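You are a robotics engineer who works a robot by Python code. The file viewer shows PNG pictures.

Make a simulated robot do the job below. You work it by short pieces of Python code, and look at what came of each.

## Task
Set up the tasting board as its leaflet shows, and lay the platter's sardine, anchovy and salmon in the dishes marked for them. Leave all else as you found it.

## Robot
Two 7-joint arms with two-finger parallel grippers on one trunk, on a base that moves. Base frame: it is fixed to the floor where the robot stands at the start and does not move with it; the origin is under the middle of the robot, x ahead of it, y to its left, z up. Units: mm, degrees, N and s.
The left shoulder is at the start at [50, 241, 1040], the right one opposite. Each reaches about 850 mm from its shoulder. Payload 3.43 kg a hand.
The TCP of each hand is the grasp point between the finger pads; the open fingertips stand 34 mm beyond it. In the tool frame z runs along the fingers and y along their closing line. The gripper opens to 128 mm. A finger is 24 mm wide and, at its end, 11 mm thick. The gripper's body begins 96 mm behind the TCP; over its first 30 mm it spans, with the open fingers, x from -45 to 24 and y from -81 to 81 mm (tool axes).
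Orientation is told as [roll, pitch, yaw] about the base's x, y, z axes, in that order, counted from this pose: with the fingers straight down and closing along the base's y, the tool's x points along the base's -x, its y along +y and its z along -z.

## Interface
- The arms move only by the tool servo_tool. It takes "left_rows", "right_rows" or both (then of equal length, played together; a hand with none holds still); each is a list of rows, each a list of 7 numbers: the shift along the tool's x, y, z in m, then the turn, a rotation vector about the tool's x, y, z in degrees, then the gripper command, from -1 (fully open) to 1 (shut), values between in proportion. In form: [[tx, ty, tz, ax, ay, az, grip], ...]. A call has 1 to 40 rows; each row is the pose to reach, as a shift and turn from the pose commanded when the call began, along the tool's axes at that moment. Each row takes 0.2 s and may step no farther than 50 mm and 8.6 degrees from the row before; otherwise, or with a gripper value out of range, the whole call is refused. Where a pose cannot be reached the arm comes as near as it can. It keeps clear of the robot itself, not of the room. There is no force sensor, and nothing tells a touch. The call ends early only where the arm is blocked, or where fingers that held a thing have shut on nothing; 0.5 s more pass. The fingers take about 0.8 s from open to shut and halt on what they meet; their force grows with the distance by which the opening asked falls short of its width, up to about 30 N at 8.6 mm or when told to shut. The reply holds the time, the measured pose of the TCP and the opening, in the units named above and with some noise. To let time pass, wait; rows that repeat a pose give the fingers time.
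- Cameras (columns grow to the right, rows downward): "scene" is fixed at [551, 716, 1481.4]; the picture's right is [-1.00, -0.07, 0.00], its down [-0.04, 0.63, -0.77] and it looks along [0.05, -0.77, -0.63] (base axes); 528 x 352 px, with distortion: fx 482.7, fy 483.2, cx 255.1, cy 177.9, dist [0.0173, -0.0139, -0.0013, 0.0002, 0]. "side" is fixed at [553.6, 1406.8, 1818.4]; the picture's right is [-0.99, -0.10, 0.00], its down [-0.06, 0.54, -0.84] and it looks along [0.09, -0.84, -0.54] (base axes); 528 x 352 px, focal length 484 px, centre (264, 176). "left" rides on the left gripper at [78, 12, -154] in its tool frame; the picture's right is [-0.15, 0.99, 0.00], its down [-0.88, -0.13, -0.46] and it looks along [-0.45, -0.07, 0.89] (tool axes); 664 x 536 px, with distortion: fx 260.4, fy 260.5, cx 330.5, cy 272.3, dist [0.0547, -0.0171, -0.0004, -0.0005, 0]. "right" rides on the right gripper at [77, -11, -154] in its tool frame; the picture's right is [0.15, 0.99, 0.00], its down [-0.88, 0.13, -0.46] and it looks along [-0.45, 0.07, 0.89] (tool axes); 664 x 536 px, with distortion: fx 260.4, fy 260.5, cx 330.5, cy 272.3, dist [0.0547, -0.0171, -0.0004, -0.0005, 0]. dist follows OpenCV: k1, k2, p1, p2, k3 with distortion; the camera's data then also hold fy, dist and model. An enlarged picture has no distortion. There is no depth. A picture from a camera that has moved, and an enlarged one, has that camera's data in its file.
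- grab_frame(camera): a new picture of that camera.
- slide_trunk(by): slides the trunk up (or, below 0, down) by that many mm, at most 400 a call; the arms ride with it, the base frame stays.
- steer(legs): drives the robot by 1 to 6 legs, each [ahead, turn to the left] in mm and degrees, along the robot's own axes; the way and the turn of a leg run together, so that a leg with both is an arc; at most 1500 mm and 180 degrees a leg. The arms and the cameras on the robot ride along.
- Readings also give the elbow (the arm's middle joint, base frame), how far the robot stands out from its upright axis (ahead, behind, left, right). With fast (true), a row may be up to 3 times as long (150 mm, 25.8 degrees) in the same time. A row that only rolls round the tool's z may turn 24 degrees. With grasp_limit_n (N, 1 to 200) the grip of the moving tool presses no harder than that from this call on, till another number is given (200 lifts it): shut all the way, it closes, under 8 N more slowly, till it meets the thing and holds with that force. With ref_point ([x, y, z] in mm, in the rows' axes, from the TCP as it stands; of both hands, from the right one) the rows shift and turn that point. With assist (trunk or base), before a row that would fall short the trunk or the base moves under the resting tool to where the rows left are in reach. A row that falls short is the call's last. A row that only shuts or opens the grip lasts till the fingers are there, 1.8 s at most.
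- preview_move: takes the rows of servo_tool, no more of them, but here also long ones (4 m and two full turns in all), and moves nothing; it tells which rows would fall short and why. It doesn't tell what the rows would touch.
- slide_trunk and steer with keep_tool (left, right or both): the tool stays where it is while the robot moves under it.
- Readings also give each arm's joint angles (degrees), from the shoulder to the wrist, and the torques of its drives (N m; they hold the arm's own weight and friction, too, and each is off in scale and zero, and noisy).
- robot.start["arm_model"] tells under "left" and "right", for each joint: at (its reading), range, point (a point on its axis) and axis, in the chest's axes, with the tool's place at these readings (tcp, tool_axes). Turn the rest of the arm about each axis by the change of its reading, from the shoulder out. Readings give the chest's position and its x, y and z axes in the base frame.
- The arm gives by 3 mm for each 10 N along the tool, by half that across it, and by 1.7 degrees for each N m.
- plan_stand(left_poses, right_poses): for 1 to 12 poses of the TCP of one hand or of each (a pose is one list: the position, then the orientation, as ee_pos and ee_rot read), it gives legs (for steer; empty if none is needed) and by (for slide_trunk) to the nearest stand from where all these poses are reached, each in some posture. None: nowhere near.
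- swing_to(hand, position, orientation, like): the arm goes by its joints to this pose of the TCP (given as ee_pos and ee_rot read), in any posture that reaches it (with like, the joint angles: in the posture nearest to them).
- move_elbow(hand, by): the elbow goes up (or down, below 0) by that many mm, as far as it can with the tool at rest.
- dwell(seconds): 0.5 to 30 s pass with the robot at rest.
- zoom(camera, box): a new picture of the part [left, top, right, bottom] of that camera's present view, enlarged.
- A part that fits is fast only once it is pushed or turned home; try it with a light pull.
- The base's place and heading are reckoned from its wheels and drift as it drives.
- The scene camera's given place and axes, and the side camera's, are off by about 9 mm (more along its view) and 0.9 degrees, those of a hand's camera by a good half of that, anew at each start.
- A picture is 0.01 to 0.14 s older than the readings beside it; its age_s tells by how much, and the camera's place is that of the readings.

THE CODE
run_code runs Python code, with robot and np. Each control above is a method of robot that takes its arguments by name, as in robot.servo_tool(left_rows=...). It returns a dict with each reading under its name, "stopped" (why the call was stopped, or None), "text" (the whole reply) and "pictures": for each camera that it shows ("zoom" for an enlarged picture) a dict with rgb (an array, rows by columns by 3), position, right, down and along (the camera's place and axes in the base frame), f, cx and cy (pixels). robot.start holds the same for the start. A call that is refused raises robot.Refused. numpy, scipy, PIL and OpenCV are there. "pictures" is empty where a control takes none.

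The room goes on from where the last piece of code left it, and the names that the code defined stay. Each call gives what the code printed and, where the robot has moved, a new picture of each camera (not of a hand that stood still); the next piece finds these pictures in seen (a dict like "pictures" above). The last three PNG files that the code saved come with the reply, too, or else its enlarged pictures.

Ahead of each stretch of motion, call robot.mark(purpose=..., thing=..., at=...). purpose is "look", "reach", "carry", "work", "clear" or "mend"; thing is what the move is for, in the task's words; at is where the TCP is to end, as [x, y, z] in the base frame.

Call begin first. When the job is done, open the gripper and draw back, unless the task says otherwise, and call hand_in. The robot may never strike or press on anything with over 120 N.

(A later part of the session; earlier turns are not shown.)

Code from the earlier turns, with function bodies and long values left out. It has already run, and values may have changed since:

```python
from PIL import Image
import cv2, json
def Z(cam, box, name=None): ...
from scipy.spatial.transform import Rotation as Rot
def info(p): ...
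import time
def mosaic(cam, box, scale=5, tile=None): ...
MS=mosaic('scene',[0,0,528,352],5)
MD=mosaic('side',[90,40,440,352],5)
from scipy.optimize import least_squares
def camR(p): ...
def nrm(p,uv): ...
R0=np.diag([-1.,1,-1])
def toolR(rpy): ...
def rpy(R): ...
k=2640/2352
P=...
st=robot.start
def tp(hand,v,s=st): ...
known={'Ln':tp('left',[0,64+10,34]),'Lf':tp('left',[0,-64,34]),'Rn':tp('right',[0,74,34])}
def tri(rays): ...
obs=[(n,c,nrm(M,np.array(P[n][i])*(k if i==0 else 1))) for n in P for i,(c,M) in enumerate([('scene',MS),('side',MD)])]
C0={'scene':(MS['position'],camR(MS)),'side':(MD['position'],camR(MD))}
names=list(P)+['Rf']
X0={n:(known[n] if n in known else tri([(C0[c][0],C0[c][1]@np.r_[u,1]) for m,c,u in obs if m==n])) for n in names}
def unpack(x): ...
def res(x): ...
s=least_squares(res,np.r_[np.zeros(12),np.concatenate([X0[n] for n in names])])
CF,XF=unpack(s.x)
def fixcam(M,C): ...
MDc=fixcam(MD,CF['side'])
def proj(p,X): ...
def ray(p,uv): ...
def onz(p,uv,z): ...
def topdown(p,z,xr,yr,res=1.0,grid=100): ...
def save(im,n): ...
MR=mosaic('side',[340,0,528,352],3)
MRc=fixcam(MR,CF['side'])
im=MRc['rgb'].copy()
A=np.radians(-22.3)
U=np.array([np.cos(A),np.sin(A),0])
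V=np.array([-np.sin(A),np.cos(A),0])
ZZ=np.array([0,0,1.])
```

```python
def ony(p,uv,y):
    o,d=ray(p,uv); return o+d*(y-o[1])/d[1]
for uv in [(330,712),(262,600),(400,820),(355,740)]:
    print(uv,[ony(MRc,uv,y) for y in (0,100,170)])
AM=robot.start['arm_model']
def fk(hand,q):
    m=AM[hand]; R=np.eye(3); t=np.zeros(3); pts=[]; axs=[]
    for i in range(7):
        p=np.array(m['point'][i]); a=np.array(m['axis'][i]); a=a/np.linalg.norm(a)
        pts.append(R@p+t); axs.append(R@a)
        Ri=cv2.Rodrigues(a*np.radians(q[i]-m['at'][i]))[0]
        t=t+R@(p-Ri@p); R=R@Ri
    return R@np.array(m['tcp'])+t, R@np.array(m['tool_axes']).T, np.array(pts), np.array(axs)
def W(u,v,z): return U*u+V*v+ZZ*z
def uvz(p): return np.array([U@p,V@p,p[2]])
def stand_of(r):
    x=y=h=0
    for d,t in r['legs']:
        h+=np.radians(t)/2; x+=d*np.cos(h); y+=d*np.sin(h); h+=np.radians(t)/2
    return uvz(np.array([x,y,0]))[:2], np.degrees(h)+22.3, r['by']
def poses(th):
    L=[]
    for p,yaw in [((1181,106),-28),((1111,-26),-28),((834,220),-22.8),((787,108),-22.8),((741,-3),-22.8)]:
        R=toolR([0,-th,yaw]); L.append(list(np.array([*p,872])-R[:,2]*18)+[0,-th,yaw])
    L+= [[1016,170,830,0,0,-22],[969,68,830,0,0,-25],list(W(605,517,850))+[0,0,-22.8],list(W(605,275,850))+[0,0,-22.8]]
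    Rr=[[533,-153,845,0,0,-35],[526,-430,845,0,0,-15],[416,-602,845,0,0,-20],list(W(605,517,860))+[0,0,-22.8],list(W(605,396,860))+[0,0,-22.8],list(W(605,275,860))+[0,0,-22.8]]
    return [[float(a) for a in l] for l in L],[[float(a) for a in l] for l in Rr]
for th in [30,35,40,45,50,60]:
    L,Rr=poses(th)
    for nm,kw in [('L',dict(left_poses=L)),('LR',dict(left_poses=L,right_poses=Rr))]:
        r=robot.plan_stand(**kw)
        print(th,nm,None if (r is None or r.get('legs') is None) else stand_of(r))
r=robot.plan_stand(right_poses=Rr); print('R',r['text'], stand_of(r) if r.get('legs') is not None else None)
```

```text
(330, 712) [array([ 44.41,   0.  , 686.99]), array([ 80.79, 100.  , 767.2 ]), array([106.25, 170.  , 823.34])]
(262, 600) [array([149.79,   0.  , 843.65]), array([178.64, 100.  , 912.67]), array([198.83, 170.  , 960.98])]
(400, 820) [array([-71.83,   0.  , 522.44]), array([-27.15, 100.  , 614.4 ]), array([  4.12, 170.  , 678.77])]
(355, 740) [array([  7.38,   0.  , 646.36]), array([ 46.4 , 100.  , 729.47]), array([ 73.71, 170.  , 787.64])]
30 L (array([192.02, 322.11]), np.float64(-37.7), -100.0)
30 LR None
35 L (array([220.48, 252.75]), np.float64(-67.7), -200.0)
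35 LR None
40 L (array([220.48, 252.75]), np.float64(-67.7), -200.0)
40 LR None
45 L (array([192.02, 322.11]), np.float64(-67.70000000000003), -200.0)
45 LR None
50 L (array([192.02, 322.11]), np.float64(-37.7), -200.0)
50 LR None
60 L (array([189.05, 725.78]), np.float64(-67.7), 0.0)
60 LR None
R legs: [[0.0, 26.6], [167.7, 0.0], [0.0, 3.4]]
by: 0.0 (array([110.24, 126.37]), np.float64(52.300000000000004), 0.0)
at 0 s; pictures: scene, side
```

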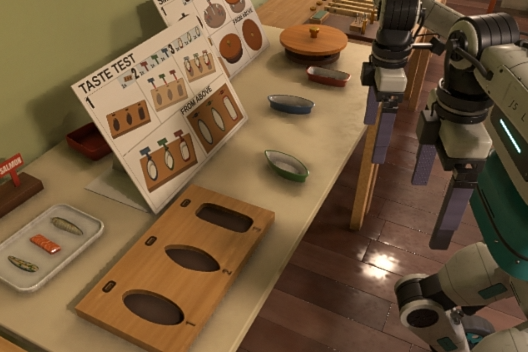

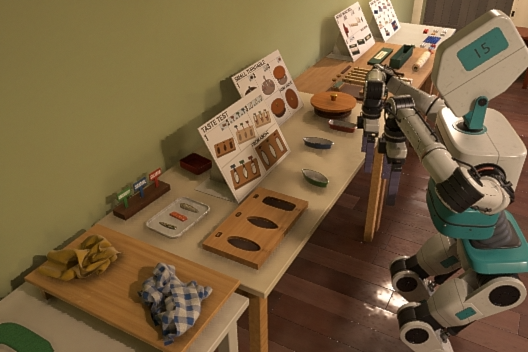

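```python
from scipy.spatial.transform import Slerp
from scipy.ndimage import gaussian_filter1d
S=robot.start
def pose(hand,s=None):
    s=s or S; return np.array(s[hand+'_ee_pos'],float),toolR(s[hand+'_ee_rot'])
def g_of(mm): return float(np.clip(1-2*mm/128.,-1,1))
def path(p0,Rr0,wps,step=42.,dang=7.5,blend=25.,ramp=True):
    # wps: list of (pos,R); rounded polyline, eased at both ends
    ps=[np.array(p0,float)]+[np.array(w[0],float) for w in wps]; Rs=[Rr0]+[w[1] for w in wps]
    seg=[max(np.linalg.norm(ps[i+1]-ps[i]),np.degrees(Rot.from_matrix(Rs[i].T@Rs[i+1]).magnitude())*step/dang,1e-3) for i in range(len(wps))]
    s=np.r_[0,np.cumsum(seg)]; N=max(int(s[-1]*2),20); ss=np.linspace(0,s[-1],N)
    Pp=np.stack([np.interp(ss,s,[p[i] for p in ps]) for i in range(3)],1)
    Q=Slerp(s,Rot.from_matrix(Rs))(np.clip(ss,0,s[-1])).as_quat()
    for i in range(1,N):
        if Q[i]@Q[i-1]<0: Q[i]*=-1
    D=np.hstack([Pp,Q])
    if len(wps)>1 and blend>0:
        sig=blend/2/(s[-1]/N); E=np.vstack([2*D[0]-D[:0:-1],D,2*D[-1]-D[-2::-1]])
        D=gaussian_filter1d(E,sig,axis=0,mode='nearest')[N-1:2*N-1]
    n=max(1,int(np.ceil(s[-1]/step)))
    while True:
        w=np.ones(n)
        if ramp:
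            for i,a in enumerate([0.35,0.7]):
                if i<n: w[i]=min(w[i],a); w[-1-i]=min(w[-1-i],a)
        if s[-1]/w.sum()<=step: break
        n+=1
    t=np.cumsum(w)/w.sum()*s[-1]
    out=np.stack([np.interp(t,ss,D[:,i]) for i in range(7)],1)
    return [(o[:3],Rot.from_quat(o[3:]).as_matrix()) for o in out]
def rows_of(p0,Rr0,pl,grip):
    gs=grip if hasattr(grip,'__len__') else [grip]*len(pl)
    return [[float(a) for a in np.r_[Rr0.T@(p-p0)/1000,np.degrees(Rot.from_matrix(Rr0.T@R).as_rotvec()),g]] for (p,R),g in zip(pl,gs)]
def Rz(a): return Rot.from_euler('z',a,degrees=True).as_matrix()
def virt(stand,by,p,R):
    h=stand[2]-22.3; M=Rz(-h); return M@(np.array(p,float)-W(stand[0],stand[1],by)),M@R
def prev(hand,wps):
    p0,Rr0=pose(hand); r=robot.preview_move(**{hand+'_rows':rows_of(p0,Rr0,wps,-1)}); return r['text']
def flagseq(th,pk,sl):
    Ra=toolR([0,-th,-28]); Rb=toolR([0,-th,-22.8])
    a=np.array([*pk,872])-Ra[:,2]*18; b=np.array([*sl,872])-Rb[:,2]*18
    return [(a-Ra[:,2]*80,Ra),(a,Ra),(a+ZZ*50,Ra),(b+ZZ*50,Rb),(b,Rb),(b-Rb[:,2]*5+ZZ*60,Rb)]
for stand,by,th in [((250,280,0),90,43),((250,280,0),90,47),((235,280,-8),90,40),((220,280,-12),0,40),((220,280,-12),90,40)]:
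    wps=flagseq(th,(1111,-26),(741,-3))+flagseq(th,(1181,106),(787,108))+flagseq(th,(1145,40),(834,220))
    try: print(stand,by,th,prev('left',[virt(stand,by,*w) for w in wps]))
    except Exception as e: print(e)
```

```text
(250, 280, 0) 90 43 left hand would fall short: row 4, 16, 18 (row 4: the arm would meet the other arm; short by 58.0 mm and 1.0 degrees; the last pose is in reach with the trunk moved by -100.0 mm; with assist the robot looks for a place from which the rows are in reach)
(250, 280, 0) 90 47 left hand would fall short: row 16, 17, 18 (row 16: joint 4 at its end (1 is at the shoulder); short by 21.0 mm and 0.0 degrees; the last pose is in reach with the trunk moved by 100.0 mm; with assist the robot looks for a place from which the rows are in reach)
(235, 280, -8) 90 40 left hand would fall short: row 16, 17, 18 (row 16: joint 4 at its end (1 is at the shoulder); short by 19.0 mm and 0.0 degrees; the last pose is in reach with the trunk moved by -100.0 mm; with assist the robot looks for a place from which the rows are in reach)
(220, 280, -12) 0 40 left hand would fall short: row 16, 17, 18 (row 16: joint 4 at its end (1 is at the shoulder); short by 5.0 mm and 0.0 degrees; the last pose is in reach with the trunk moved by -50.0 mm; with assist the robot looks for a place from which the rows are in reach)
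(220, 280, -12) 90 40 left hand would fall short: row 16, 17, 18 (row 16: joint 4 at its end (1 is at the shoulder); short by 19.0 mm and 0.0 degrees; the last pose is in reach with the trunk moved by -100.0 mm; with assist the robot looks for a place from which the rows are in reach)
at 0 s; pictures: scene, side
```

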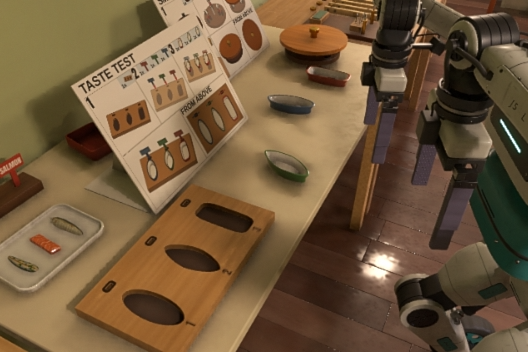

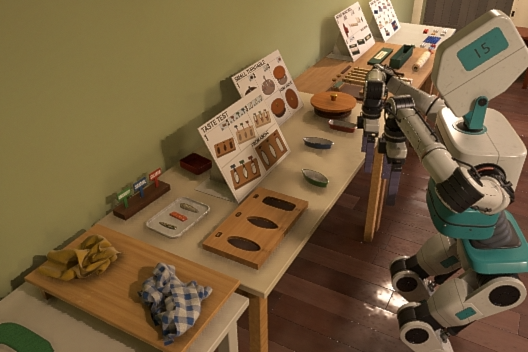

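```python
FL={'red':((1111,-26),(741,-3)),'green':((1181,106),(787,108)),'blue':((1145,40),(834,220))}
import re
t0=time.time()
for stand,by in [((245,280,0),90),((245,280,0),170),((245,330,0),90),((245,330,0),170),((230,330,-10),0),((230,330,-10),170),((215,320,-20),0)]:
    print(stand,by)
    for f in FL:
        o=[]
        for th in [30,34,38,42,46,50]:
            t=prev('left',[virt(stand,by,*w) for w in flagseq(th,*FL[f])])
            m=re.search(r'row ([\d, ]+) \(row \d+: (.*?);.*?short by ([\d.]+)',t)
            o.append('%d:%s'%(th,'ok' if 'fall short' not in t else (m.group(1).replace(', ','')+('O' if 'other' in m.group(2) else 'B' if 'meet' in m.group(2) else '')+'/'+m.group(3) if m else t)))
        print('   ',f,o)
print(time.time()-t0)
```

```text
(245, 280, 0) 90
    red ['30:23456/30.0', '34:456O/59.0', '38:456O/61.0', '42:456O/61.0', '46:ok', '50:ok']
    green ['30:23/44.0', '34:23/14.0', '38:ok', '42:ok', '46:ok', '50:ok']
    blue ['30:23/26.0', '34:ok', '38:ok', '42:46/3.0', '46:46/15.0', '50:456/24.0']
(245, 280, 0) 170
    red ['30:23456/41.0', '34:23456/19.0', '38:456O/40.0', '42:ok', '46:ok', '50:ok']
    green ['30:23/51.0', '34:23/28.0', '38:2/10.0', '42:ok', '46:ok', '50:ok']
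    blue ['30:23/38.0', '34:23/16.0', '38:ok', '42:ok', '46:ok', '50:6/4.0']
(245, 330, 0) 90
    red ['30:23456/53.0', '34:23456/21.0', '38:456O/130.0', '42:456O/143.0', '46:456O/153.0', '50:456O/162.0']
    green ['30:23/39.0', '34:23/11.0', '38:ok', '42:ok', '46:ok', '50:ok']
    blue ['30:23/36.0', '34:23/8.0', '38:ok', '42:ok', '46:46/9.0', '50:456/18.0']
(245, 330, 0) 170
    red ['30:23456/60.0', '34:23456/35.0', '38:23456/16.0', '42:456O/137.0', '46:456O/148.0', '50:456O/155.0']
    green ['30:23/50.0', '34:23/26.0', '38:2/9.0', '42:ok', '46:ok', '50:ok']
    blue ['30:23/46.0', '34:23/22.0', '38:2/5.0', '42:ok', '46:ok', '50:ok']
(230, 330, -10) 0
    red ['30:35/41.0', '34:56O/36.0', '38:56O/38.0', '42:ok', '46:ok', '50:ok']
    green ['30:3/11.0', '34:ok', '38:ok', '42:ok', '46:ok', '50:ok']
    blue ['30:ok', '34:ok', '38:56/30.0', '42:456/14.0', '46:456/31.0', '50:456/46.0']
(230, 330, -10) 170
    red ['30:2456/14.0', '34:456O/26.0', '38:ok', '42:ok', '46:ok', '50:ok']
    green ['30:2/8.0', '34:ok', '38:ok', '42:ok', '46:ok', '50:ok']
    blue ['30:ok', '34:ok', '38:6/6.0', '42:46/4.0', '46:46/10.0', '50:46/14.0']
(215, 320, -20) 0
    red ['30:ok', '34:ok', '38:ok', '42:ok', '46:ok', '50:ok']
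    green ['30:ok', '34:ok', '38:ok', '42:56/39.0', '46:456/23.0', '50:456/46.0']
    blue ['30:ok', '34:456/4.0', '38:456/23.0', '42:456/41.0', '46:456/58.0', '50:456/73.0']
18.499464988708496
at 0 s; pictures: scene, side
```

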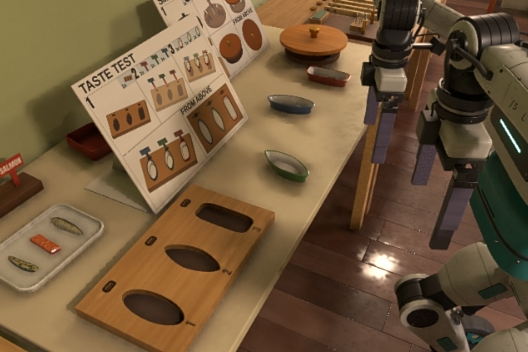

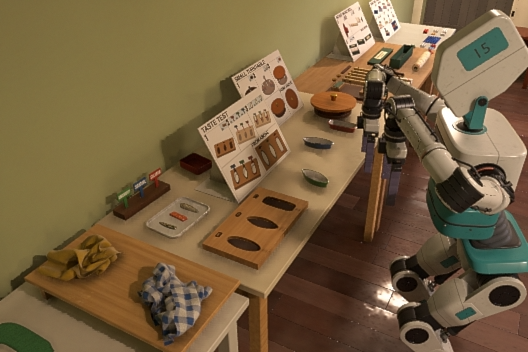

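```python
def short(t):
    m=re.search(r'row ([\d, ]+) \(row \d+: (.*?);.*?short by ([\d.]+)',t)
    return 'ok' if 'fall short' not in t else (m.group(1)+' '+m.group(2)[:40]+'/'+m.group(3) if m else t)
DS={'red':((416,-602,-20),275),'green':((533,-153,-37),396),'blue':((526,-430,-15),517)}
for stand,by in [((245,280,15),170),((245,280,25),170),((245,280,35),170),((245,280,0),170)]:
    print(stand)
    for d,(pk,v) in DS.items():
        Ra=toolR([0,0,pk[2]]);Rb=toolR([0,0,-22.8]);a=np.array([pk[0],pk[1],845.]);b=W(605,v,857)
        print('  ',d,short(prev('right',[virt(stand,by,*w) for w in [(a+ZZ*100,Ra),(a,Ra),(a+ZZ*80,Ra),(b+ZZ*60,Rb),(b,Rb)]])))
    for th in [0,10,20,30]:
        R=toolR([0,-th,-22.8]); o=[]
        for p in [(1016,170),(969,68)]:
            a=np.array([*p,798])-R[:,2]*34
            o.append(short(prev('left',[virt(stand,by,*w) for w in [(a+ZZ*100,R),(a,R)]])))
        print('   fish',th,o)
def drive(legs):
    x=y=0;h=np.radians(0.1); tr=[]
    for d,t in legs:
        for i in range(50):
            h+=np.radians(t)/100; x+=d/50*np.cos(h); y+=d/50*np.sin(h); h+=np.radians(t)/100; tr.append([*uvz(np.array([x,y,0]))[:2],np.degrees(h)+22.3])
    return np.array(tr)
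def f(x): 
    e=drive([[x[0],x[1]],[x[2],-22.4-x[1]]])[-1]; return [e[0]-245,e[1]-280,(x[0]/x[1]-x[2]/(22.4+x[1]))]
s=least_squares(f,[170,45,230]); legs=[[s.x[0],s.x[1]],[s.x[2],-22.4-s.x[1]]]; print(legs); print(drive(legs)[::10])
```

```text
(245, 280, 15)
   red 1, 2, 3, 4 joint 7 at its end (1 is at the shoulder/207.0
   green 1, 2, 3, 4 joint 4 at its end (1 is at the shoulder/87.0
   blue ok
   fish 0 ['1, 2 the arm is stretched/42.0', '1, 2 the arm is stretched/46.0']
   fish 10 ['2 the arm is stretched/16.0', "2 the arm would meet the robot's body/37.0"]
   fish 20 ['ok', 'ok']
   fish 30 ['ok', 'ok']
(245, 280, 25)
   red 1, 2, 3, 4 joint 7 at its end (1 is at the shoulder/254.0
   green 1, 2, 3, 4 joint 4 at its end (1 is at the shoulder/161.0
   blue 1, 2, 3 joint 7 at its end (1 is at the shoulder/36.0
   fish 0 ['1, 2 the arm is stretched/91.0', "1, 2 the arm would meet the robot's body/104.0"]
   fish 10 ['1, 2 the arm is stretched/39.0', "1, 2 the arm would meet the robot's body/57.0"]
   fish 20 ['2 the arm is stretched/22.0', "1, 2 the arm would meet the robot's body/6.0"]
   fish 30 ['ok', 'ok']
(245, 280, 35)
   red 1, 2, 3, 4, 5 joint 4 at its end (1 is at the shoulder/614.0
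   green 1, 2, 3, 4 joint 4 at its end (1 is at the shoulder/228.0
   blue 1, 2, 3, 4 joint 4 at its end (1 is at the shoulder/403.0
   fish 0 ["1, 2 the arm would meet the robot's body/148.0", "1, 2 the arm would meet the robot's body/170.0"]
   fish 10 ["1, 2 the arm would meet the robot's body/102.0", "1, 2 the arm would meet the robot's body/130.0"]
   fish 20 ["1, 2 the arm would meet the robot's body/52.0", "1, 2 the arm would meet the robot's body/87.0"]
   fish 30 ["2 the arm would meet the robot's body/89.0", '1, 2 the arm would meet the other arm/263.0']
(245, 280, 0)
   red 1, 2, 3, 4 joint 7 at its end (1 is at the shoulder/161.0
   green 4, 5 the arm would meet the other arm/36.0
   blue 4, 5 the arm would meet the other arm/133.0
   fish 0 ['ok', 'ok']
   fish 10 ['ok', 'ok']
   fish 20 ['ok', 'ok']
   fish 30 ['ok', 'ok']
[[np.float64(172.94842030288734), np.float64(65.4225808999257)], [np.float64(232.16413086482095), np.float64(-87.8225808999257)]]
[[  3.18   1.35  23.71]
 [ 33.    18.74  36.79]
 [ 58.1   42.43  49.88]
 [ 77.19  71.18  62.96]
 [ 89.28 103.52  76.05]
 [ 93.89 138.92  86.07]
 [104.07 184.04  68.5 ]
 [127.39 223.98  50.94]
 [161.68 255.02  33.37]
 [203.74 274.27  15.81]]
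at 0 s; pictures: scene, side
```

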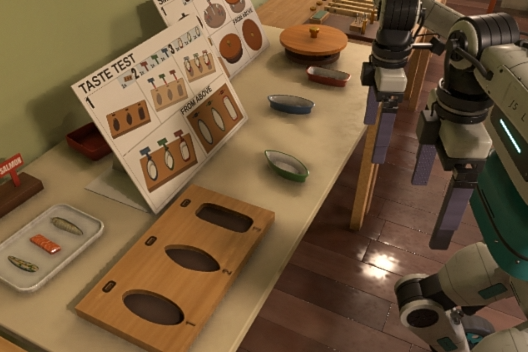

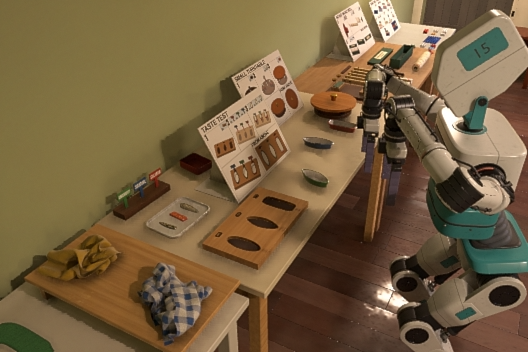

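```python
def prev2(wl,wr):
    n=max(len(wl),len(wr)); wl=wl+[wl[-1]]*(n-len(wl)); wr=wr+[wr[-1]]*(n-len(wr))
    r=robot.preview_move(left_rows=rows_of(*pose('left'),wl,-1),right_rows=rows_of(*pose('right'),wr,-1)); return r['text']
t0=time.time()
for stand,by in [((245,280,5),170),((245,280,10),170),((265,280,10),170),((265,250,12),170),((265,310,5),170),((265,310,0),170)]:
    print(stand,by)
    rp=(np.array([400,-400,950.]),toolR([0,0,-90]))
    for f in FL:
        o=[]
        for th in [42,46,50,54,58]:
            t=prev2([pose('left')]+[virt(stand,by,*w) for w in flagseq(th,*FL[f])],[rp])
            m=re.search(r'row ([\d, ]+) \(row \d+: (.*?);.*?short by ([\d.]+)',t)
            o.append('%d:%s'%(th,'ok' if 'fall short' not in t else (m.group(1).replace(', ','')+('O' if 'other' in m.group(2) else 'B' if 'meet' in m.group(2) else '')+'/'+m.group(3) if m else t)))
        print('   ',f,o)
    lp=(np.array([330,500,1000.]),toolR([0,0,30]))
    for d,(pk,v) in DS.items():
        Ra=toolR([0,0,pk[2]-180]);Rb=toolR([0,0,-202.8]);a=np.array([pk[0],pk[1],845.]);b=W(605,v,857)
        print('  ',d,short(prev2([lp],[rp]+[virt(stand,by,*w) for w in [(a+ZZ*100,Ra),(a,Ra),(a+ZZ*80,Ra),(b+ZZ*60,Rb),(b,Rb)]])))
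    for th in [0,10,20]:
        R=toolR([0,-th,-22.8]); o=[]
        for p in [(1016,170),(969,68)]:
            a=np.array([*p,798])-R[:,2]*34
            o.append(short(prev2([pose('left')]+[virt(stand,by,*w) for w in [(a+ZZ*100,R),(a,R)]],[rp])))
        print('   fish',th,o)
print(time.time()-t0)
```

```text
(245, 280, 5) 170
    red ['42:3/16.0', '46:3/4.0', '50:ok', '54:ok', '58:ok']
    green ['42:34/21.0', '46:3/10.0', '50:ok', '54:ok', '58:ok']
    blue ['42:3/12.0', '46:ok', '50:ok', '54:ok', '58:ok']
   red 1, 2, 3, 4, 5, 6 joint 1, 6 at its end (1 is at the shoul/48.0
   green 1, 2, 3, 4, 5, 6 joint 1, 6 at its end (1 is at the shoul/48.0
   blue 1, 2, 3, 4, 5, 6 joint 1, 6 at its end (1 is at the shoul/48.0
   fish 0 ['3 the arm is stretched/22.0', '3 the arm is stretched/45.0']
   fish 10 ['ok', 'ok']
   fish 20 ['ok', 'ok']
(245, 280, 10) 170
    red ['42:34/40.0', '46:34/27.0', '50:34/18.0', '54:3/11.0', '58:3/7.0']
    green ['42:34/46.0', '46:34/34.0', '50:34/25.0', '54:3/17.0', '58:3/17.0']
    blue ['42:34/37.0', '46:34/25.0', '50:3/15.0', '54:3/8.0', '58:3/7.0']
   red 1, 2, 3, 4, 5, 6 joint 1, 6 at its end (1 is at the shoul/48.0
   green 1, 2, 3, 4, 5, 6 joint 1, 6 at its end (1 is at the shoul/48.0
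   blue 1, 2, 3, 4, 5, 6 joint 1, 6 at its end (1 is at the shoul/48.0
   fish 0 ['2, 3 the arm is stretched/17.0', '2, 3 the arm is stretched/19.0']
   fish 10 ['ok', 'ok']
   fish 20 ['ok', 'ok']
(265, 280, 10) 170
    red ['42:34/17.0', '46:3/7.0', '50:ok', '54:ok', '58:ok']
    green ['42:34/24.0', '46:3/13.0', '50:3/4.0', '54:ok', '58:ok']
    blue ['42:3/14.0', '46:ok', '50:ok', '54:ok', '58:ok']
   red 1, 2, 3, 4, 5, 6 joint 1, 6 at its end (1 is at the shoul/48.0
   green 1, 2, 3, 4, 5, 6 joint 1, 6 at its end (1 is at the shoul/48.0
   blue 1, 2, 3, 4, 5, 6 joint 1, 6 at its end (1 is at the shoul/48.0
   fish 0 ['3 the arm is stretched/42.0', '3 the arm is stretched/56.0']
   fish 10 ['ok', 'ok']
   fish 20 ['ok', 'ok']
(265, 250, 12) 170
    red ['42:34/21.0', '46:3/10.0', '50:ok', '54:ok', '58:ok']
    green ['42:34/37.0', '46:34/25.0', '50:3/15.0', '54:3/8.0', '58:3/18.0']
    blue ['42:34/22.0', '46:3/11.0', '50:3/4.0', '54:ok', '58:ok']
   red 1, 2, 3, 4, 5, 6 joint 1, 6 at its end (1 is at the shoul/48.0
   green 1, 2, 3, 4, 5, 6 joint 1, 6 at its end (1 is at the shoul/48.0
   blue 1, 2, 3, 4, 5, 6 joint 1, 6 at its end (1 is at the shoul/48.0
   fish 0 ['2, 3 the arm is stretched/5.0', '3 the arm is stretched/88.0']
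   fish 10 ['ok', 'ok']
   fish 20 ['ok', 'ok']
(265, 310, 5) 170
    red ['42:ok', '46:ok', '50:ok', '54:ok', '58:ok']
    green ['42:ok', '46:ok', '50:ok', '54:ok', '58:ok']
    blue ['42:ok', '46:ok', '50:ok', '54:ok', '58:ok']
   red 1, 2, 3, 4, 5, 6 joint 1, 6 at its end (1 is at the shoul/48.0
   green 1, 2, 3, 4, 5, 6 joint 1, 6 at its end (1 is at the shoul/48.0
   blue 1, 2, 3, 4, 5, 6 joint 1, 6 at its end (1 is at the shoul/48.0
   fish 0 ['ok', 'ok']
   fish 10 ['ok', 'ok']
   fish 20 ['ok', 'ok']
(265, 310, 0) 170
    red ['42:ok', '46:ok', '50:ok', '54:ok', '58:ok']
    green ['42:ok', '46:ok', '50:ok', '54:ok', '58:ok']
    blue ['42:7/12.0', '46:57/5.0', '50:57/9.0', '54:57/10.0', '58:57/8.0']
   red 1, 2, 3, 4, 5, 6 joint 1, 6 at its end (1 is at the shoul/48.0
   green 1, 2, 3, 4, 5, 6 joint 1, 6 at its end (1 is at the shoul/48.0
   blue 1, 2, 3, 4, 5, 6 joint 1, 6 at its end (1 is at the shoul/48.0
   fish 0 ['ok', 'ok']
   fish 10 ['ok', 'ok']
   fish 20 ['ok', 'ok']
34.591881275177
at 0 s; pictures: scene, side
```

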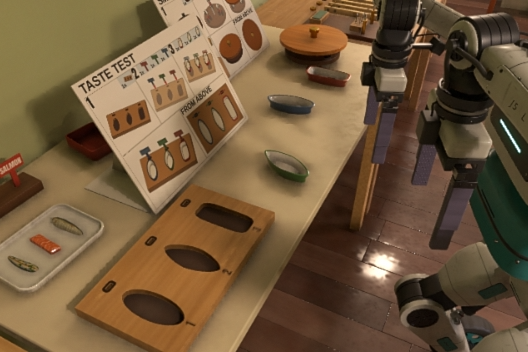

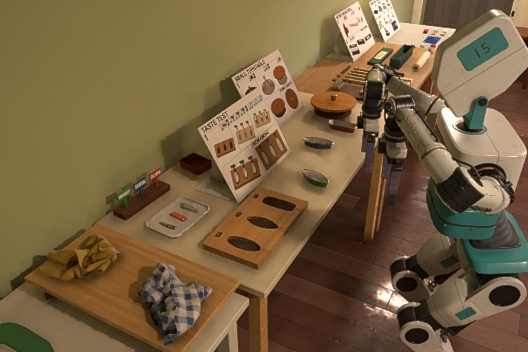

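```python
for stand,by in [((265,300,5),170),((265,300,5),130),((265,280,5),150),((265,260,5),150),((265,280,8),150)]:
    print(stand,by)
    lp=(np.array([600,400,950.]),toolR([0,-20,0]))
    for d,(pk,v) in DS.items():
        Ra=toolR([0,0,pk[2]-180]);Rb=toolR([0,0,-202.8]);a=np.array([pk[0],pk[1],845.]);b=W(605,v,857)
        print('  ',d,short(prev2([lp],[rp]+[virt(stand,by,*w) for w in [(a+ZZ*100,Ra),(a,Ra),(a+ZZ*80,Ra),(b+ZZ*60,Rb),(b,Rb)]])))
```

```text
(265, 300, 5) 170
   red 2, 3, 4, 5, 6 joint 7 at its end (1 is at the shoulder/253.0
   green 2, 3, 4, 5, 6 joint 7 at its end (1 is at the shoulder/121.0
   blue 5, 6 joint 7 at its end (1 is at the shoulder/178.0
(265, 300, 5) 130
   red 2, 3, 4, 5, 6 joint 7 at its end (1 is at the shoulder/242.0
   green 2, 3, 4, 5, 6 joint 7 at its end (1 is at the shoulder/110.0
   blue 5, 6 joint 7 at its end (1 is at the shoulder/178.0
(265, 280, 5) 150
   red 2, 3, 4, 5, 6 joint 7 at its end (1 is at the shoulder/234.0
   green 2, 3, 4, 5, 6 joint 7 at its end (1 is at the shoulder/117.0
   blue 5, 6 joint 7 at its end (1 is at the shoulder/176.0
(265, 260, 5) 150
   red 2, 3, 4, 5, 6 joint 7 at its end (1 is at the shoulder/221.0
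   green 2, 3, 4, 5, 6 joint 7 at its end (1 is at the shoulder/118.0
   blue 5, 6 joint 7 at its end (1 is at the shoulder/178.0
(265, 280, 8) 150
   red 2, 3, 4, 5, 6 joint 7 at its end (1 is at the shoulder/250.0
   green 2, 3, 4, 5, 6 joint 7 at its end (1 is at the shoulder/117.0
   blue 2, 3, 4, 5, 6 joint 7 at its end (1 is at the shoulder/132.0
at 0 s; pictures: scene, side
```

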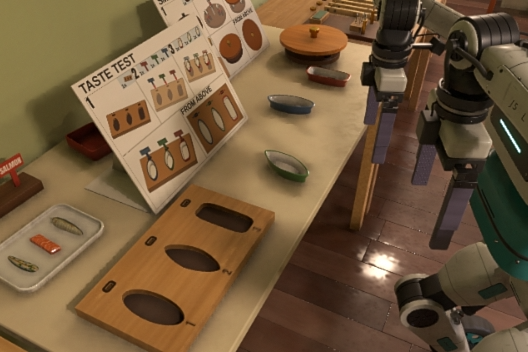

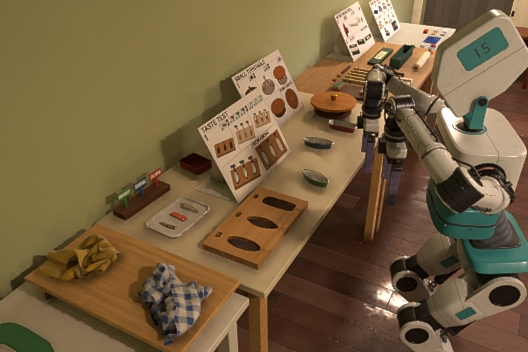

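```python
def rows_of(p0,Rr0,pl,grip):
    gs=grip if hasattr(grip,'__len__') else [grip]*len(pl); out=[]; last=np.zeros(3)
    for (p,R),g in zip(pl,gs):
        rv=np.degrees(Rot.from_matrix(Rr0.T@R).as_rotvec()); n=np.linalg.norm(rv)
        if n>90:
            alt=rv*(n-360)/n
            if np.linalg.norm(alt-last)<np.linalg.norm(rv-last): rv=alt
        last=rv; out.append([float(a) for a in np.r_[Rr0.T@(p-p0)/1000,rv,g]])
    return out
for stand,by in [((265,300,5),170),((265,300,5),130),((265,280,5),150),((265,260,5),150),((265,280,8),150)]:
    print(stand,by)
    for d,(pk,v) in DS.items():
        Ra=toolR([0,0,pk[2]-180]);Rb=toolR([0,0,-202.8]);a=np.array([pk[0],pk[1],845.]);b=W(605,v,857)
        print('  ',d,short(prev2([lp],[rp]+[virt(stand,by,*w) for w in [(a+ZZ*100,Ra),(a,Ra),(a+ZZ*80,Ra),(b+ZZ*60,Rb),(b,Rb)]])))
```

```text
(265, 300, 5) 170
   red ok
   green 2, 3, 4 joint 4 at its end (1 is at the shoulder/18.0
   blue 5, 6 the arm would meet the robot's body/15.0
(265, 300, 5) 130
   red ok
   green 2, 3, 4 joint 4 at its end (1 is at the shoulder/16.0
   blue 5, 6 the arm would meet the robot's body/14.0
(265, 280, 5) 150
   red ok
   green 2, 3, 4 joint 4 at its end (1 is at the shoulder/20.0
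   blue 5, 6 the arm would meet the robot's body/34.0
(265, 260, 5) 150
   red ok
   green 2, 3, 4 joint 4 at its end (1 is at the shoulder/14.0
   blue 5, 6 the arm would meet the robot's body/55.0
(265, 280, 8) 150
   red ok
   green 2, 3, 4, 5 joint 4 at its end (1 is at the shoulder/36.0
   blue 5, 6 the arm would meet the robot's body/16.0
at 0 s; pictures: scene, side
```

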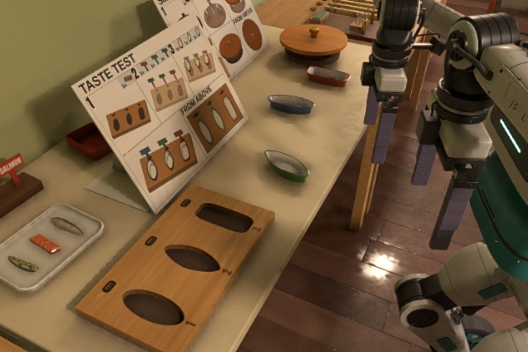

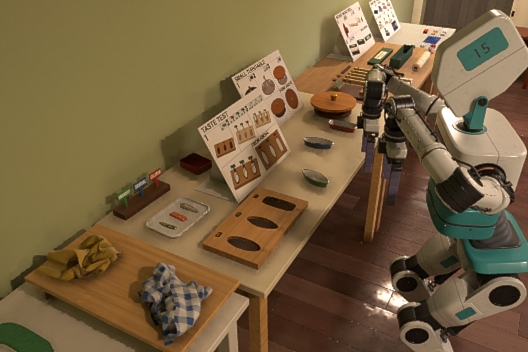

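```python
for stand,by in [((265,330,5),160),((265,350,5),160),((268,335,8),160),((258,335,4),160)]:
    print(stand,by)
    for d,(pk,v) in DS.items():
        o=[]
        for ti in [0,-10,10]:
            Ra=toolR([0,ti,pk[2]-180]);Rb=toolR([0,ti,-202.8]);a=np.array([pk[0],pk[1],845.]);b=W(605,v,857)
            o.append(short(prev2([lp],[rp]+[virt(stand,by,*w) for w in [(a+ZZ*100,Ra),(a,Ra),(a+ZZ*80,Ra),(b+ZZ*60,Rb),(b,Rb)]])))
        print('  ',d,o)
    for f in FL:
        o=[]
        for th in [38,42,46,50]:
            t=prev2([pose('left')]+[virt(stand,by,*w) for w in flagseq(th,*FL[f])],[rp])
            m=re.search(r'row ([\d, ]+) \(row \d+: (.*?);.*?short by ([\d.]+)',t)
            o.append('%d:%s'%(th,'ok' if 'fall short' not in t else (m.group(1).replace(', ','')+('O' if 'other' in m.group(2) else 'B' if 'meet' in m.group(2) else '')+'/'+m.group(3) if m else t)))
        print('   ',f,o)
```

```text
(265, 330, 5) 160
   red ['ok', 'ok', 'ok']
   green ['2, 4 joint 4 at its end (1 is at the shoulder/13.0', 'ok', '2, 3, 4, 5 joint 4 at its end (1 is at the shoulder/63.0']
   blue ['ok', 'ok', 'ok']
    red ['38:34/16.0', '42:ok', '46:ok', '50:ok']
    green ['38:3/6.0', '42:ok', '46:ok', '50:ok']
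    blue ['38:ok', '42:ok', '46:ok', '50:ok']
(265, 350, 5) 160
   red ['ok', 'ok', 'ok']
   green ['2 joint 4 at its end (1 is at the shoulder/6.0', 'ok', '2, 3, 4, 5 joint 4 at its end (1 is at the shoulder/56.0']
   blue ['ok', 'ok', 'ok']
    red ['38:34/26.0', '42:3/9.0', '46:ok', '50:ok']
    green ['38:3/6.0', '42:ok', '46:ok', '50:ok']
    blue ['38:3/7.0', '42:ok', '46:ok', '50:ok']
(268, 335, 8) 160
   red ['ok', 'ok', '5 joint 4 at its end (1 is at the shoulder/205.0']
   green ['2, 3, 4, 5 joint 4 at its end (1 is at the shoulder/30.0', 'ok', '2, 3, 4, 5 joint 4 at its end (1 is at the shoulder/74.0']
   blue ['ok', 'ok', 'ok']
    red ['38:34B/34.0', '42:34/18.0', '46:3/6.0', '50:ok']
    green ['38:34/20.0', '42:3/4.0', '46:ok', '50:ok']
    blue ['38:34/17.0', '42:ok', '46:ok', '50:ok']
(258, 335, 4) 160
   red ['ok', 'ok', 'ok']
   green ['ok', 'ok', '2, 3, 4, 5 joint 4 at its end (1 is at the shoulder/51.0']
   blue ['ok', 'ok', 'ok']
    red ['38:34/20.0', '42:3/5.0', '46:ok', '50:ok']
    green ['38:3/10.0', '42:ok', '46:ok', '50:ok']
    blue ['38:3/8.0', '42:ok', '46:ok', '50:ok']
at 0 s; pictures: scene, side
```

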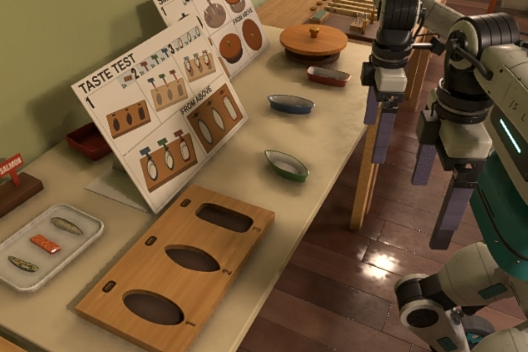

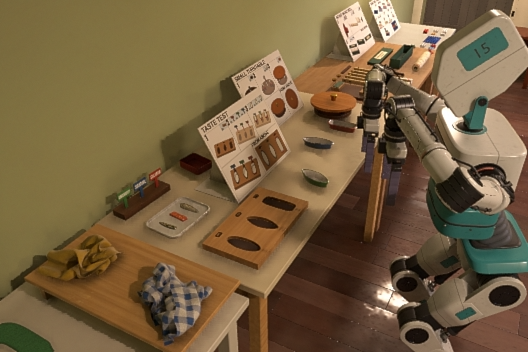

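```python
ML0=mosaic('left',[0,0,664,400],3); MR0=mosaic('right',[0,0,664,400],3)
def f(x): 
    e=drive([[x[0],x[1]],[x[2],-18.4-x[1]]])[-1]; return [e[0]-265,e[1]-335,(x[0]/x[1]-x[2]/(18.4+x[1]))]
s=least_squares(f,[170,45,230]); legs=[[float(s.x[0]),float(s.x[1])],[float(s.x[2]),float(-18.4-s.x[1])]]; print(legs)
robot.mark(purpose='reach',thing='salmon flag',at=[740,285,1192])
S=robot.slide_trunk(by=160); print(S['text'])
S=robot.steer(legs=legs); print(S['text'])
```

```text
[[204.92702442824574, 68.62777483468129], [259.87062792638795, -87.02777483468128]]
time_s: 2.5
left_ee_pos: [322.8, 186.8, 1192.6]
left_ee_rot: [0.1, 0.2, 0.1]
left_finger_gap: 128.2
left_joint angles: [132.7, 47.4, -93.5, 115.3, 128.7, -102.4, 71.4]
left_joint torques: [10.77, -2.58, 4.32, -3.76, 0.05, -0.06, -0.08]
left_elbow: [217.3, 456.0, 1352.5]
right_ee_pos: [359.3, -101.1, 1121.8]
right_ee_rot: [0.2, 0.0, -0.1]
right_finger_gap: 127.8
right_joint angles: [108.9, 32.0, -80.8, 111.9, -67.5, 101.2, -96.4]
right_joint torques: [12.45, -0.52, 5.71, -2.52, 0.09, 0.06, -0.1]
right_elbow: [309.2, -391.0, 1290.8]
trunk travel left (down, up): [-371.0, 30.0]
robot x, y, heading: [-2.0, -0.7, 0.2]
stands out: [405.0, 280.0, 516.0, 449.0]
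chest position: [-0.2, 1.0, 1200.3]
chest axes: [[1.0, 0.0, -0.0001], [0.0, 1.0, 0.0], [0.0001, 0.0, 1.0]]
time_s: 9.7
left_ee_pos: [733.3, 270.6, 1193.3]
left_ee_rot: [0.0, 0.1, -18.7]
left_finger_gap: 128.2
left_joint angles: [132.7, 47.4, -93.4, 115.2, 128.7, -102.5, 71.4]
left_joint torques: [10.55, -1.95, 4.32, -3.32, -0.01, 0.02, -0.07]
left_elbow: [718.4, 560.9, 1350.1]
right_ee_pos: [675.2, -11.6, 1123.9]
right_ee_rot: [0.1, 0.0, -18.8]
right_finger_gap: 127.8
right_joint angles: [108.9, 32.0, -80.7, 111.9, -67.4, 101.3, -96.4]
right_joint torques: [11.84, -1.2, 5.38, -2.94, 0.03, 0.05, -0.02]
right_elbow: [538.1, -268.9, 1294.0]
trunk travel left (down, up): [-371.0, 30.0]
robot x, y, heading: [368.8, 201.8, -18.6]
stands out: [404.0, 280.0, 516.0, 449.0]
chest position: [367.5, 199.0, 1200.7]
chest axes: [[0.9468, -0.3218, -0.0001], [0.3218, 0.9468, -0.0001], [0.0001, 0.0001, 1.0]]
cut short: leg 2
at 10 s; pictures: scene, right, left, side, 558_zoom.png, 559_zoom.png, 560_zoom.png
```

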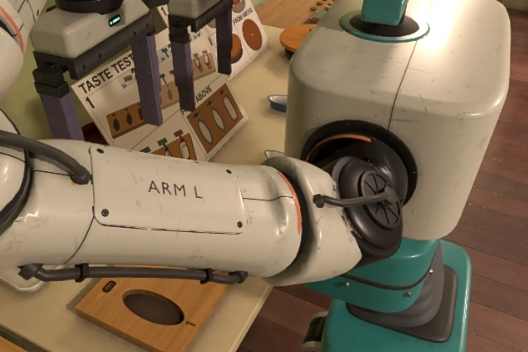

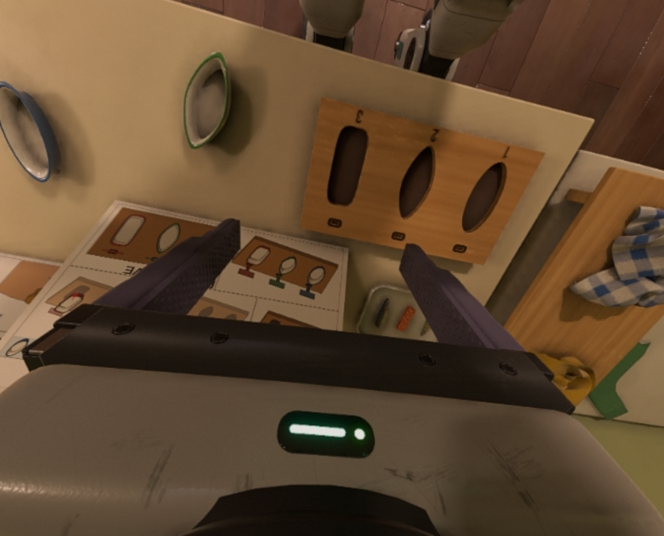

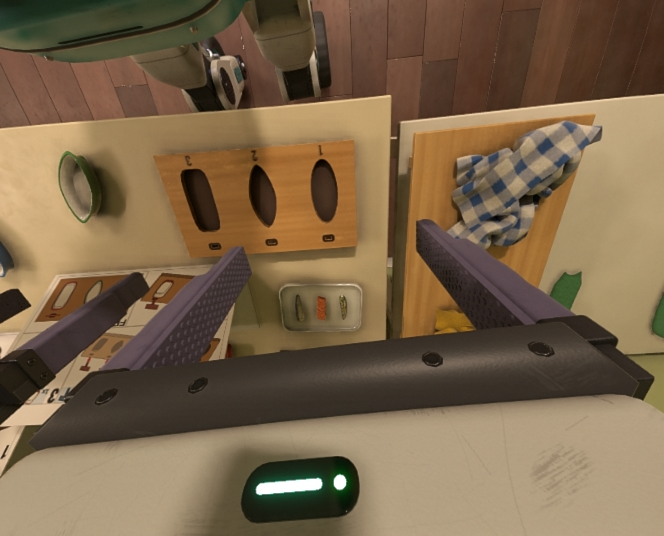

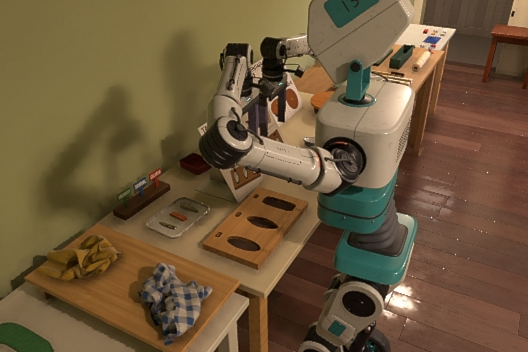

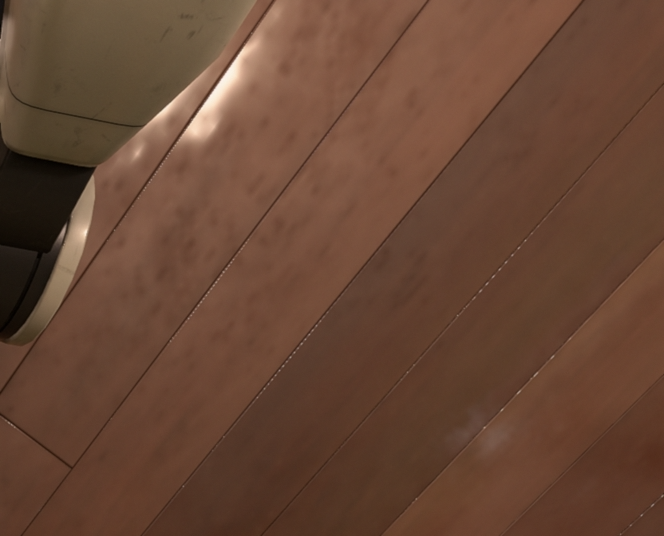

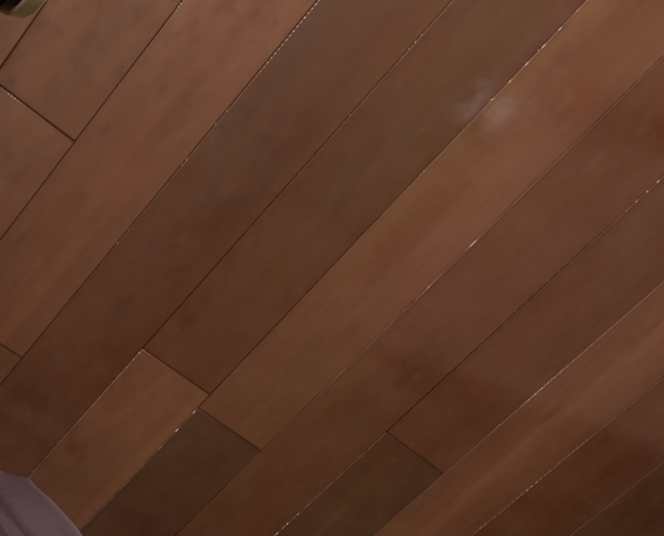

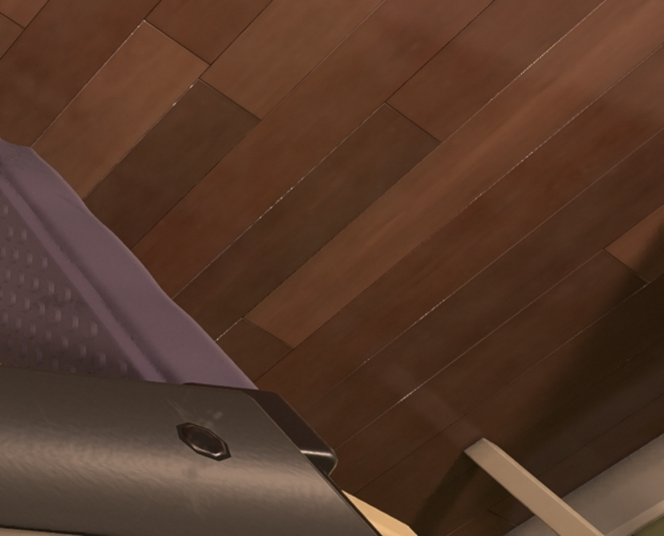

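```python
print(S['stopped'])
for i in range(4):
    r=robot.grab_frame(camera='left'); print(list(r.keys()) if i==0 else '', r.get('left_ee_pos'),r.get('left_ee_rot'),r['pictures']['left']['position'],r['pictures']['left']['along']*100)
ML1=mosaic('left',[40,80,440,360],5); MR1=mosaic('right',[0,30,610,350],4)
MD1=mosaic('side',[90,40,440,352],5); MS1=mosaic('scene',[0,0,264,352],5)
save(ML1['rgb'],'a.png'); save(MR1['rgb'],'b.png')
```

```text
None
['stopped', 'text', 'taken', 'pictures'] None None [ 664.1  306.8 1345.9] [ 40.23 -20.81 -89.16]
 None None [ 664.1  306.8 1345.9] [ 40.23 -20.81 -89.16]
 None None [ 664.1  306.8 1345.9] [ 40.23 -20.81 -89.16]
 None None [ 664.1  306.8 1345.9] [ 40.23 -20.81 -89.16]
at 10 s; pictures: a.png
```

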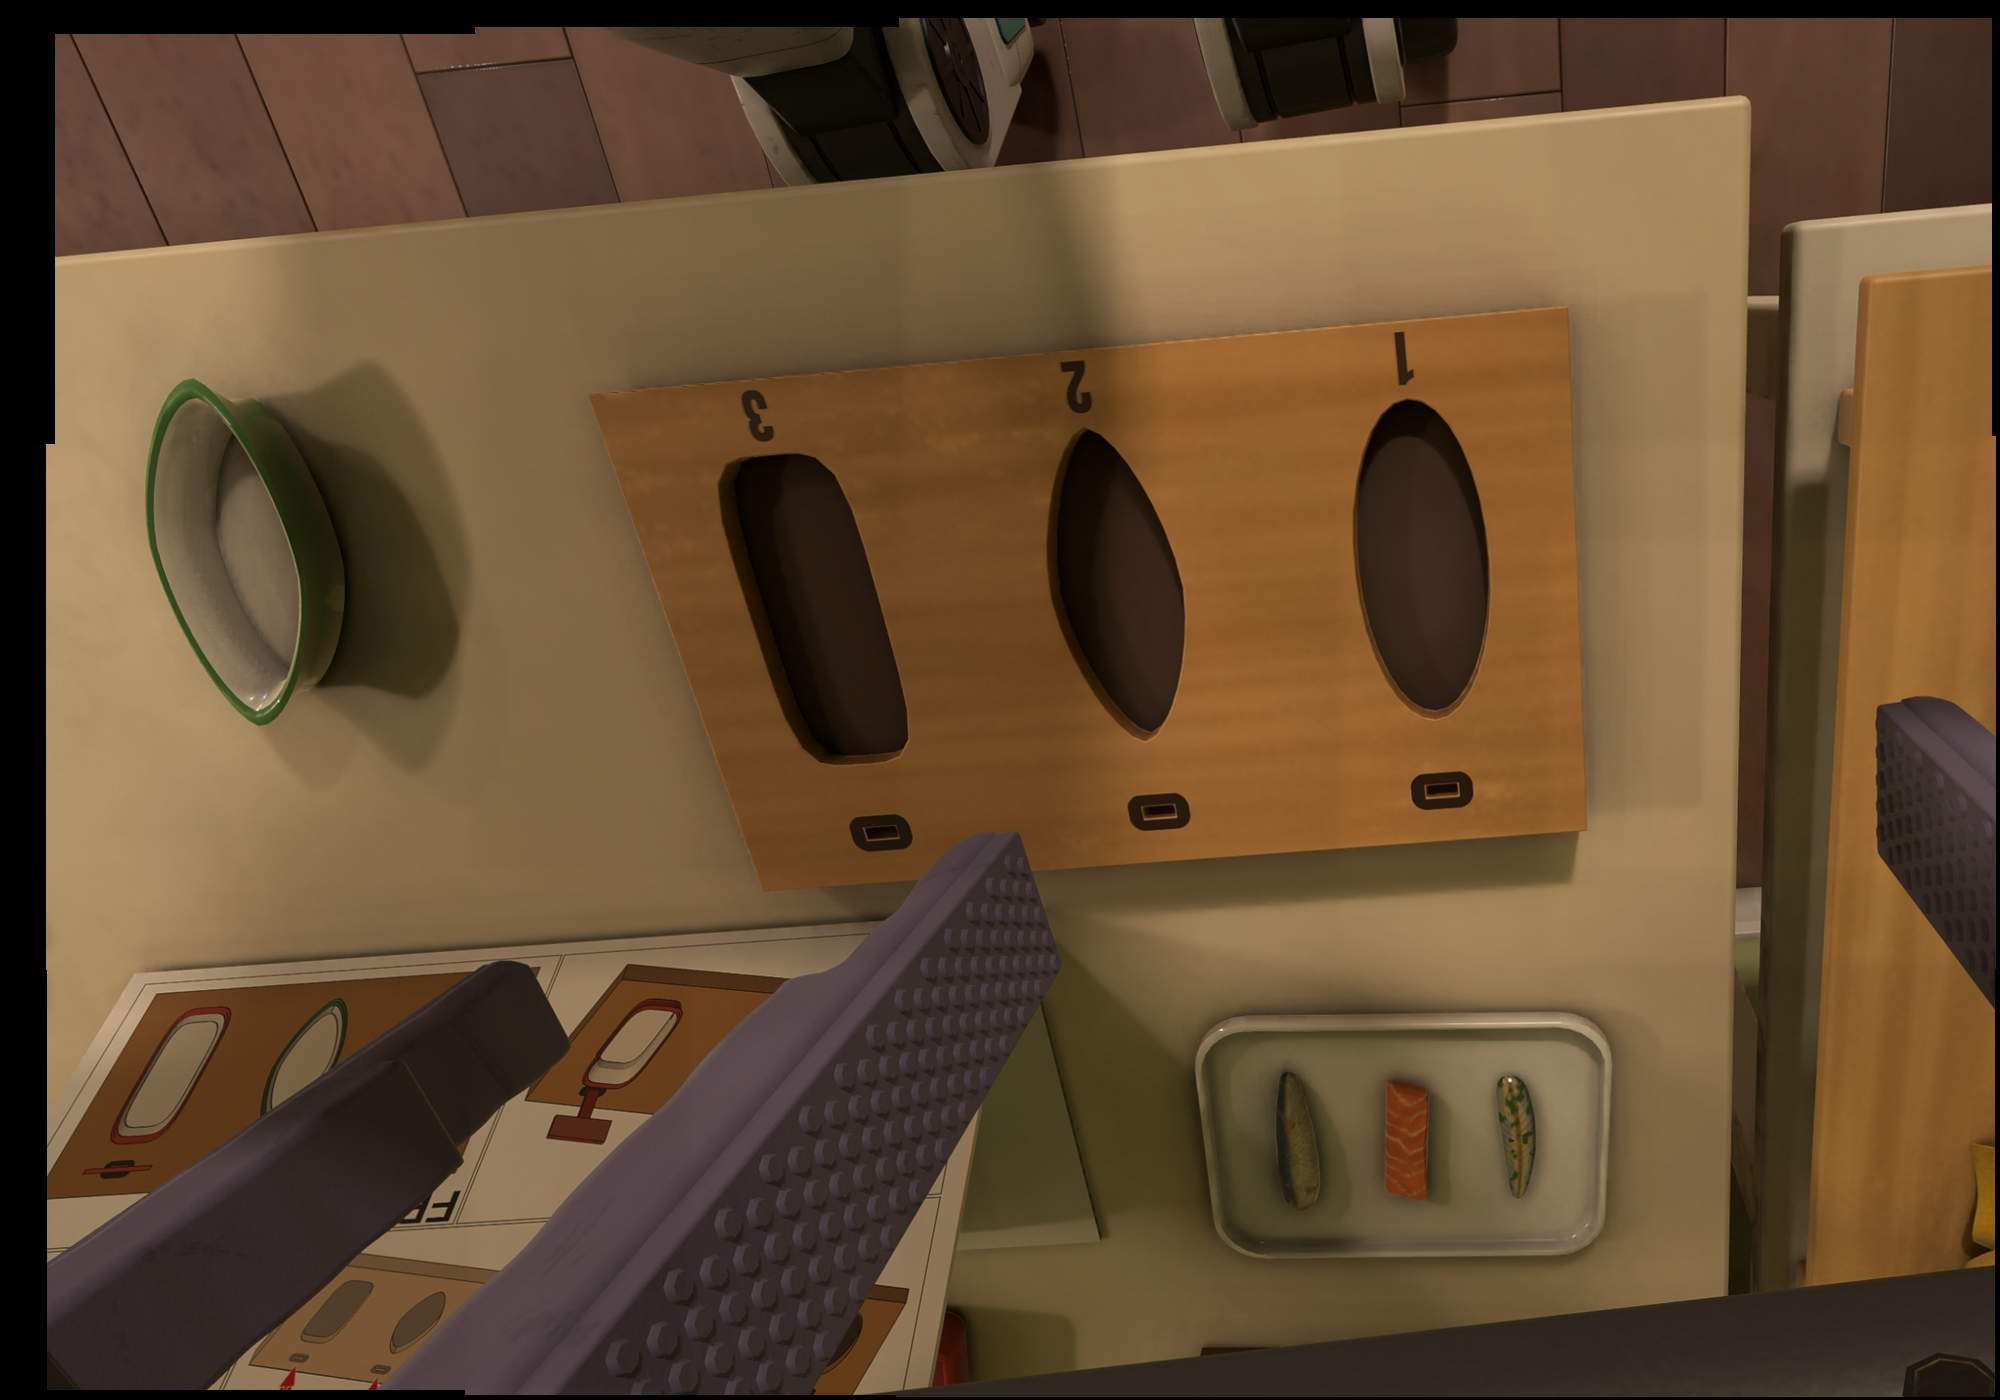

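```python
def crop(p,l,t,r,b,s=1):
    q=dict(p); im=p['rgb'][t:b,l:r]
    if s!=1: im=cv2.resize(im,None,fx=s,fy=s,interpolation=cv2.INTER_CUBIC if s>1 else cv2.INTER_AREA)
    q['rgb']=im; q['f']=p['f']*s; q['cx']=(p['cx']-l+.5)*s-.5; q['cy']=(p['cy']-t+.5)*s-.5; return q
save(MR1['rgb'][:1250,:2200],'a.png')
print(MD1['position'],MD1['along'],MS1['position'])
```

```text
[ 553.6 1406.8 1818.4] [ 0.09 -0.84 -0.54] [ 551.   716.  1481.4]
at 10 s; pictures: none, as the robot has not moved
```

```python
save(MS1['rgb'][:800,:1320],'a.png'); save(MD1['rgb'][:800,:1320],'b.png')
```

```text
at 10 s; pictures: a.png, b.png
```

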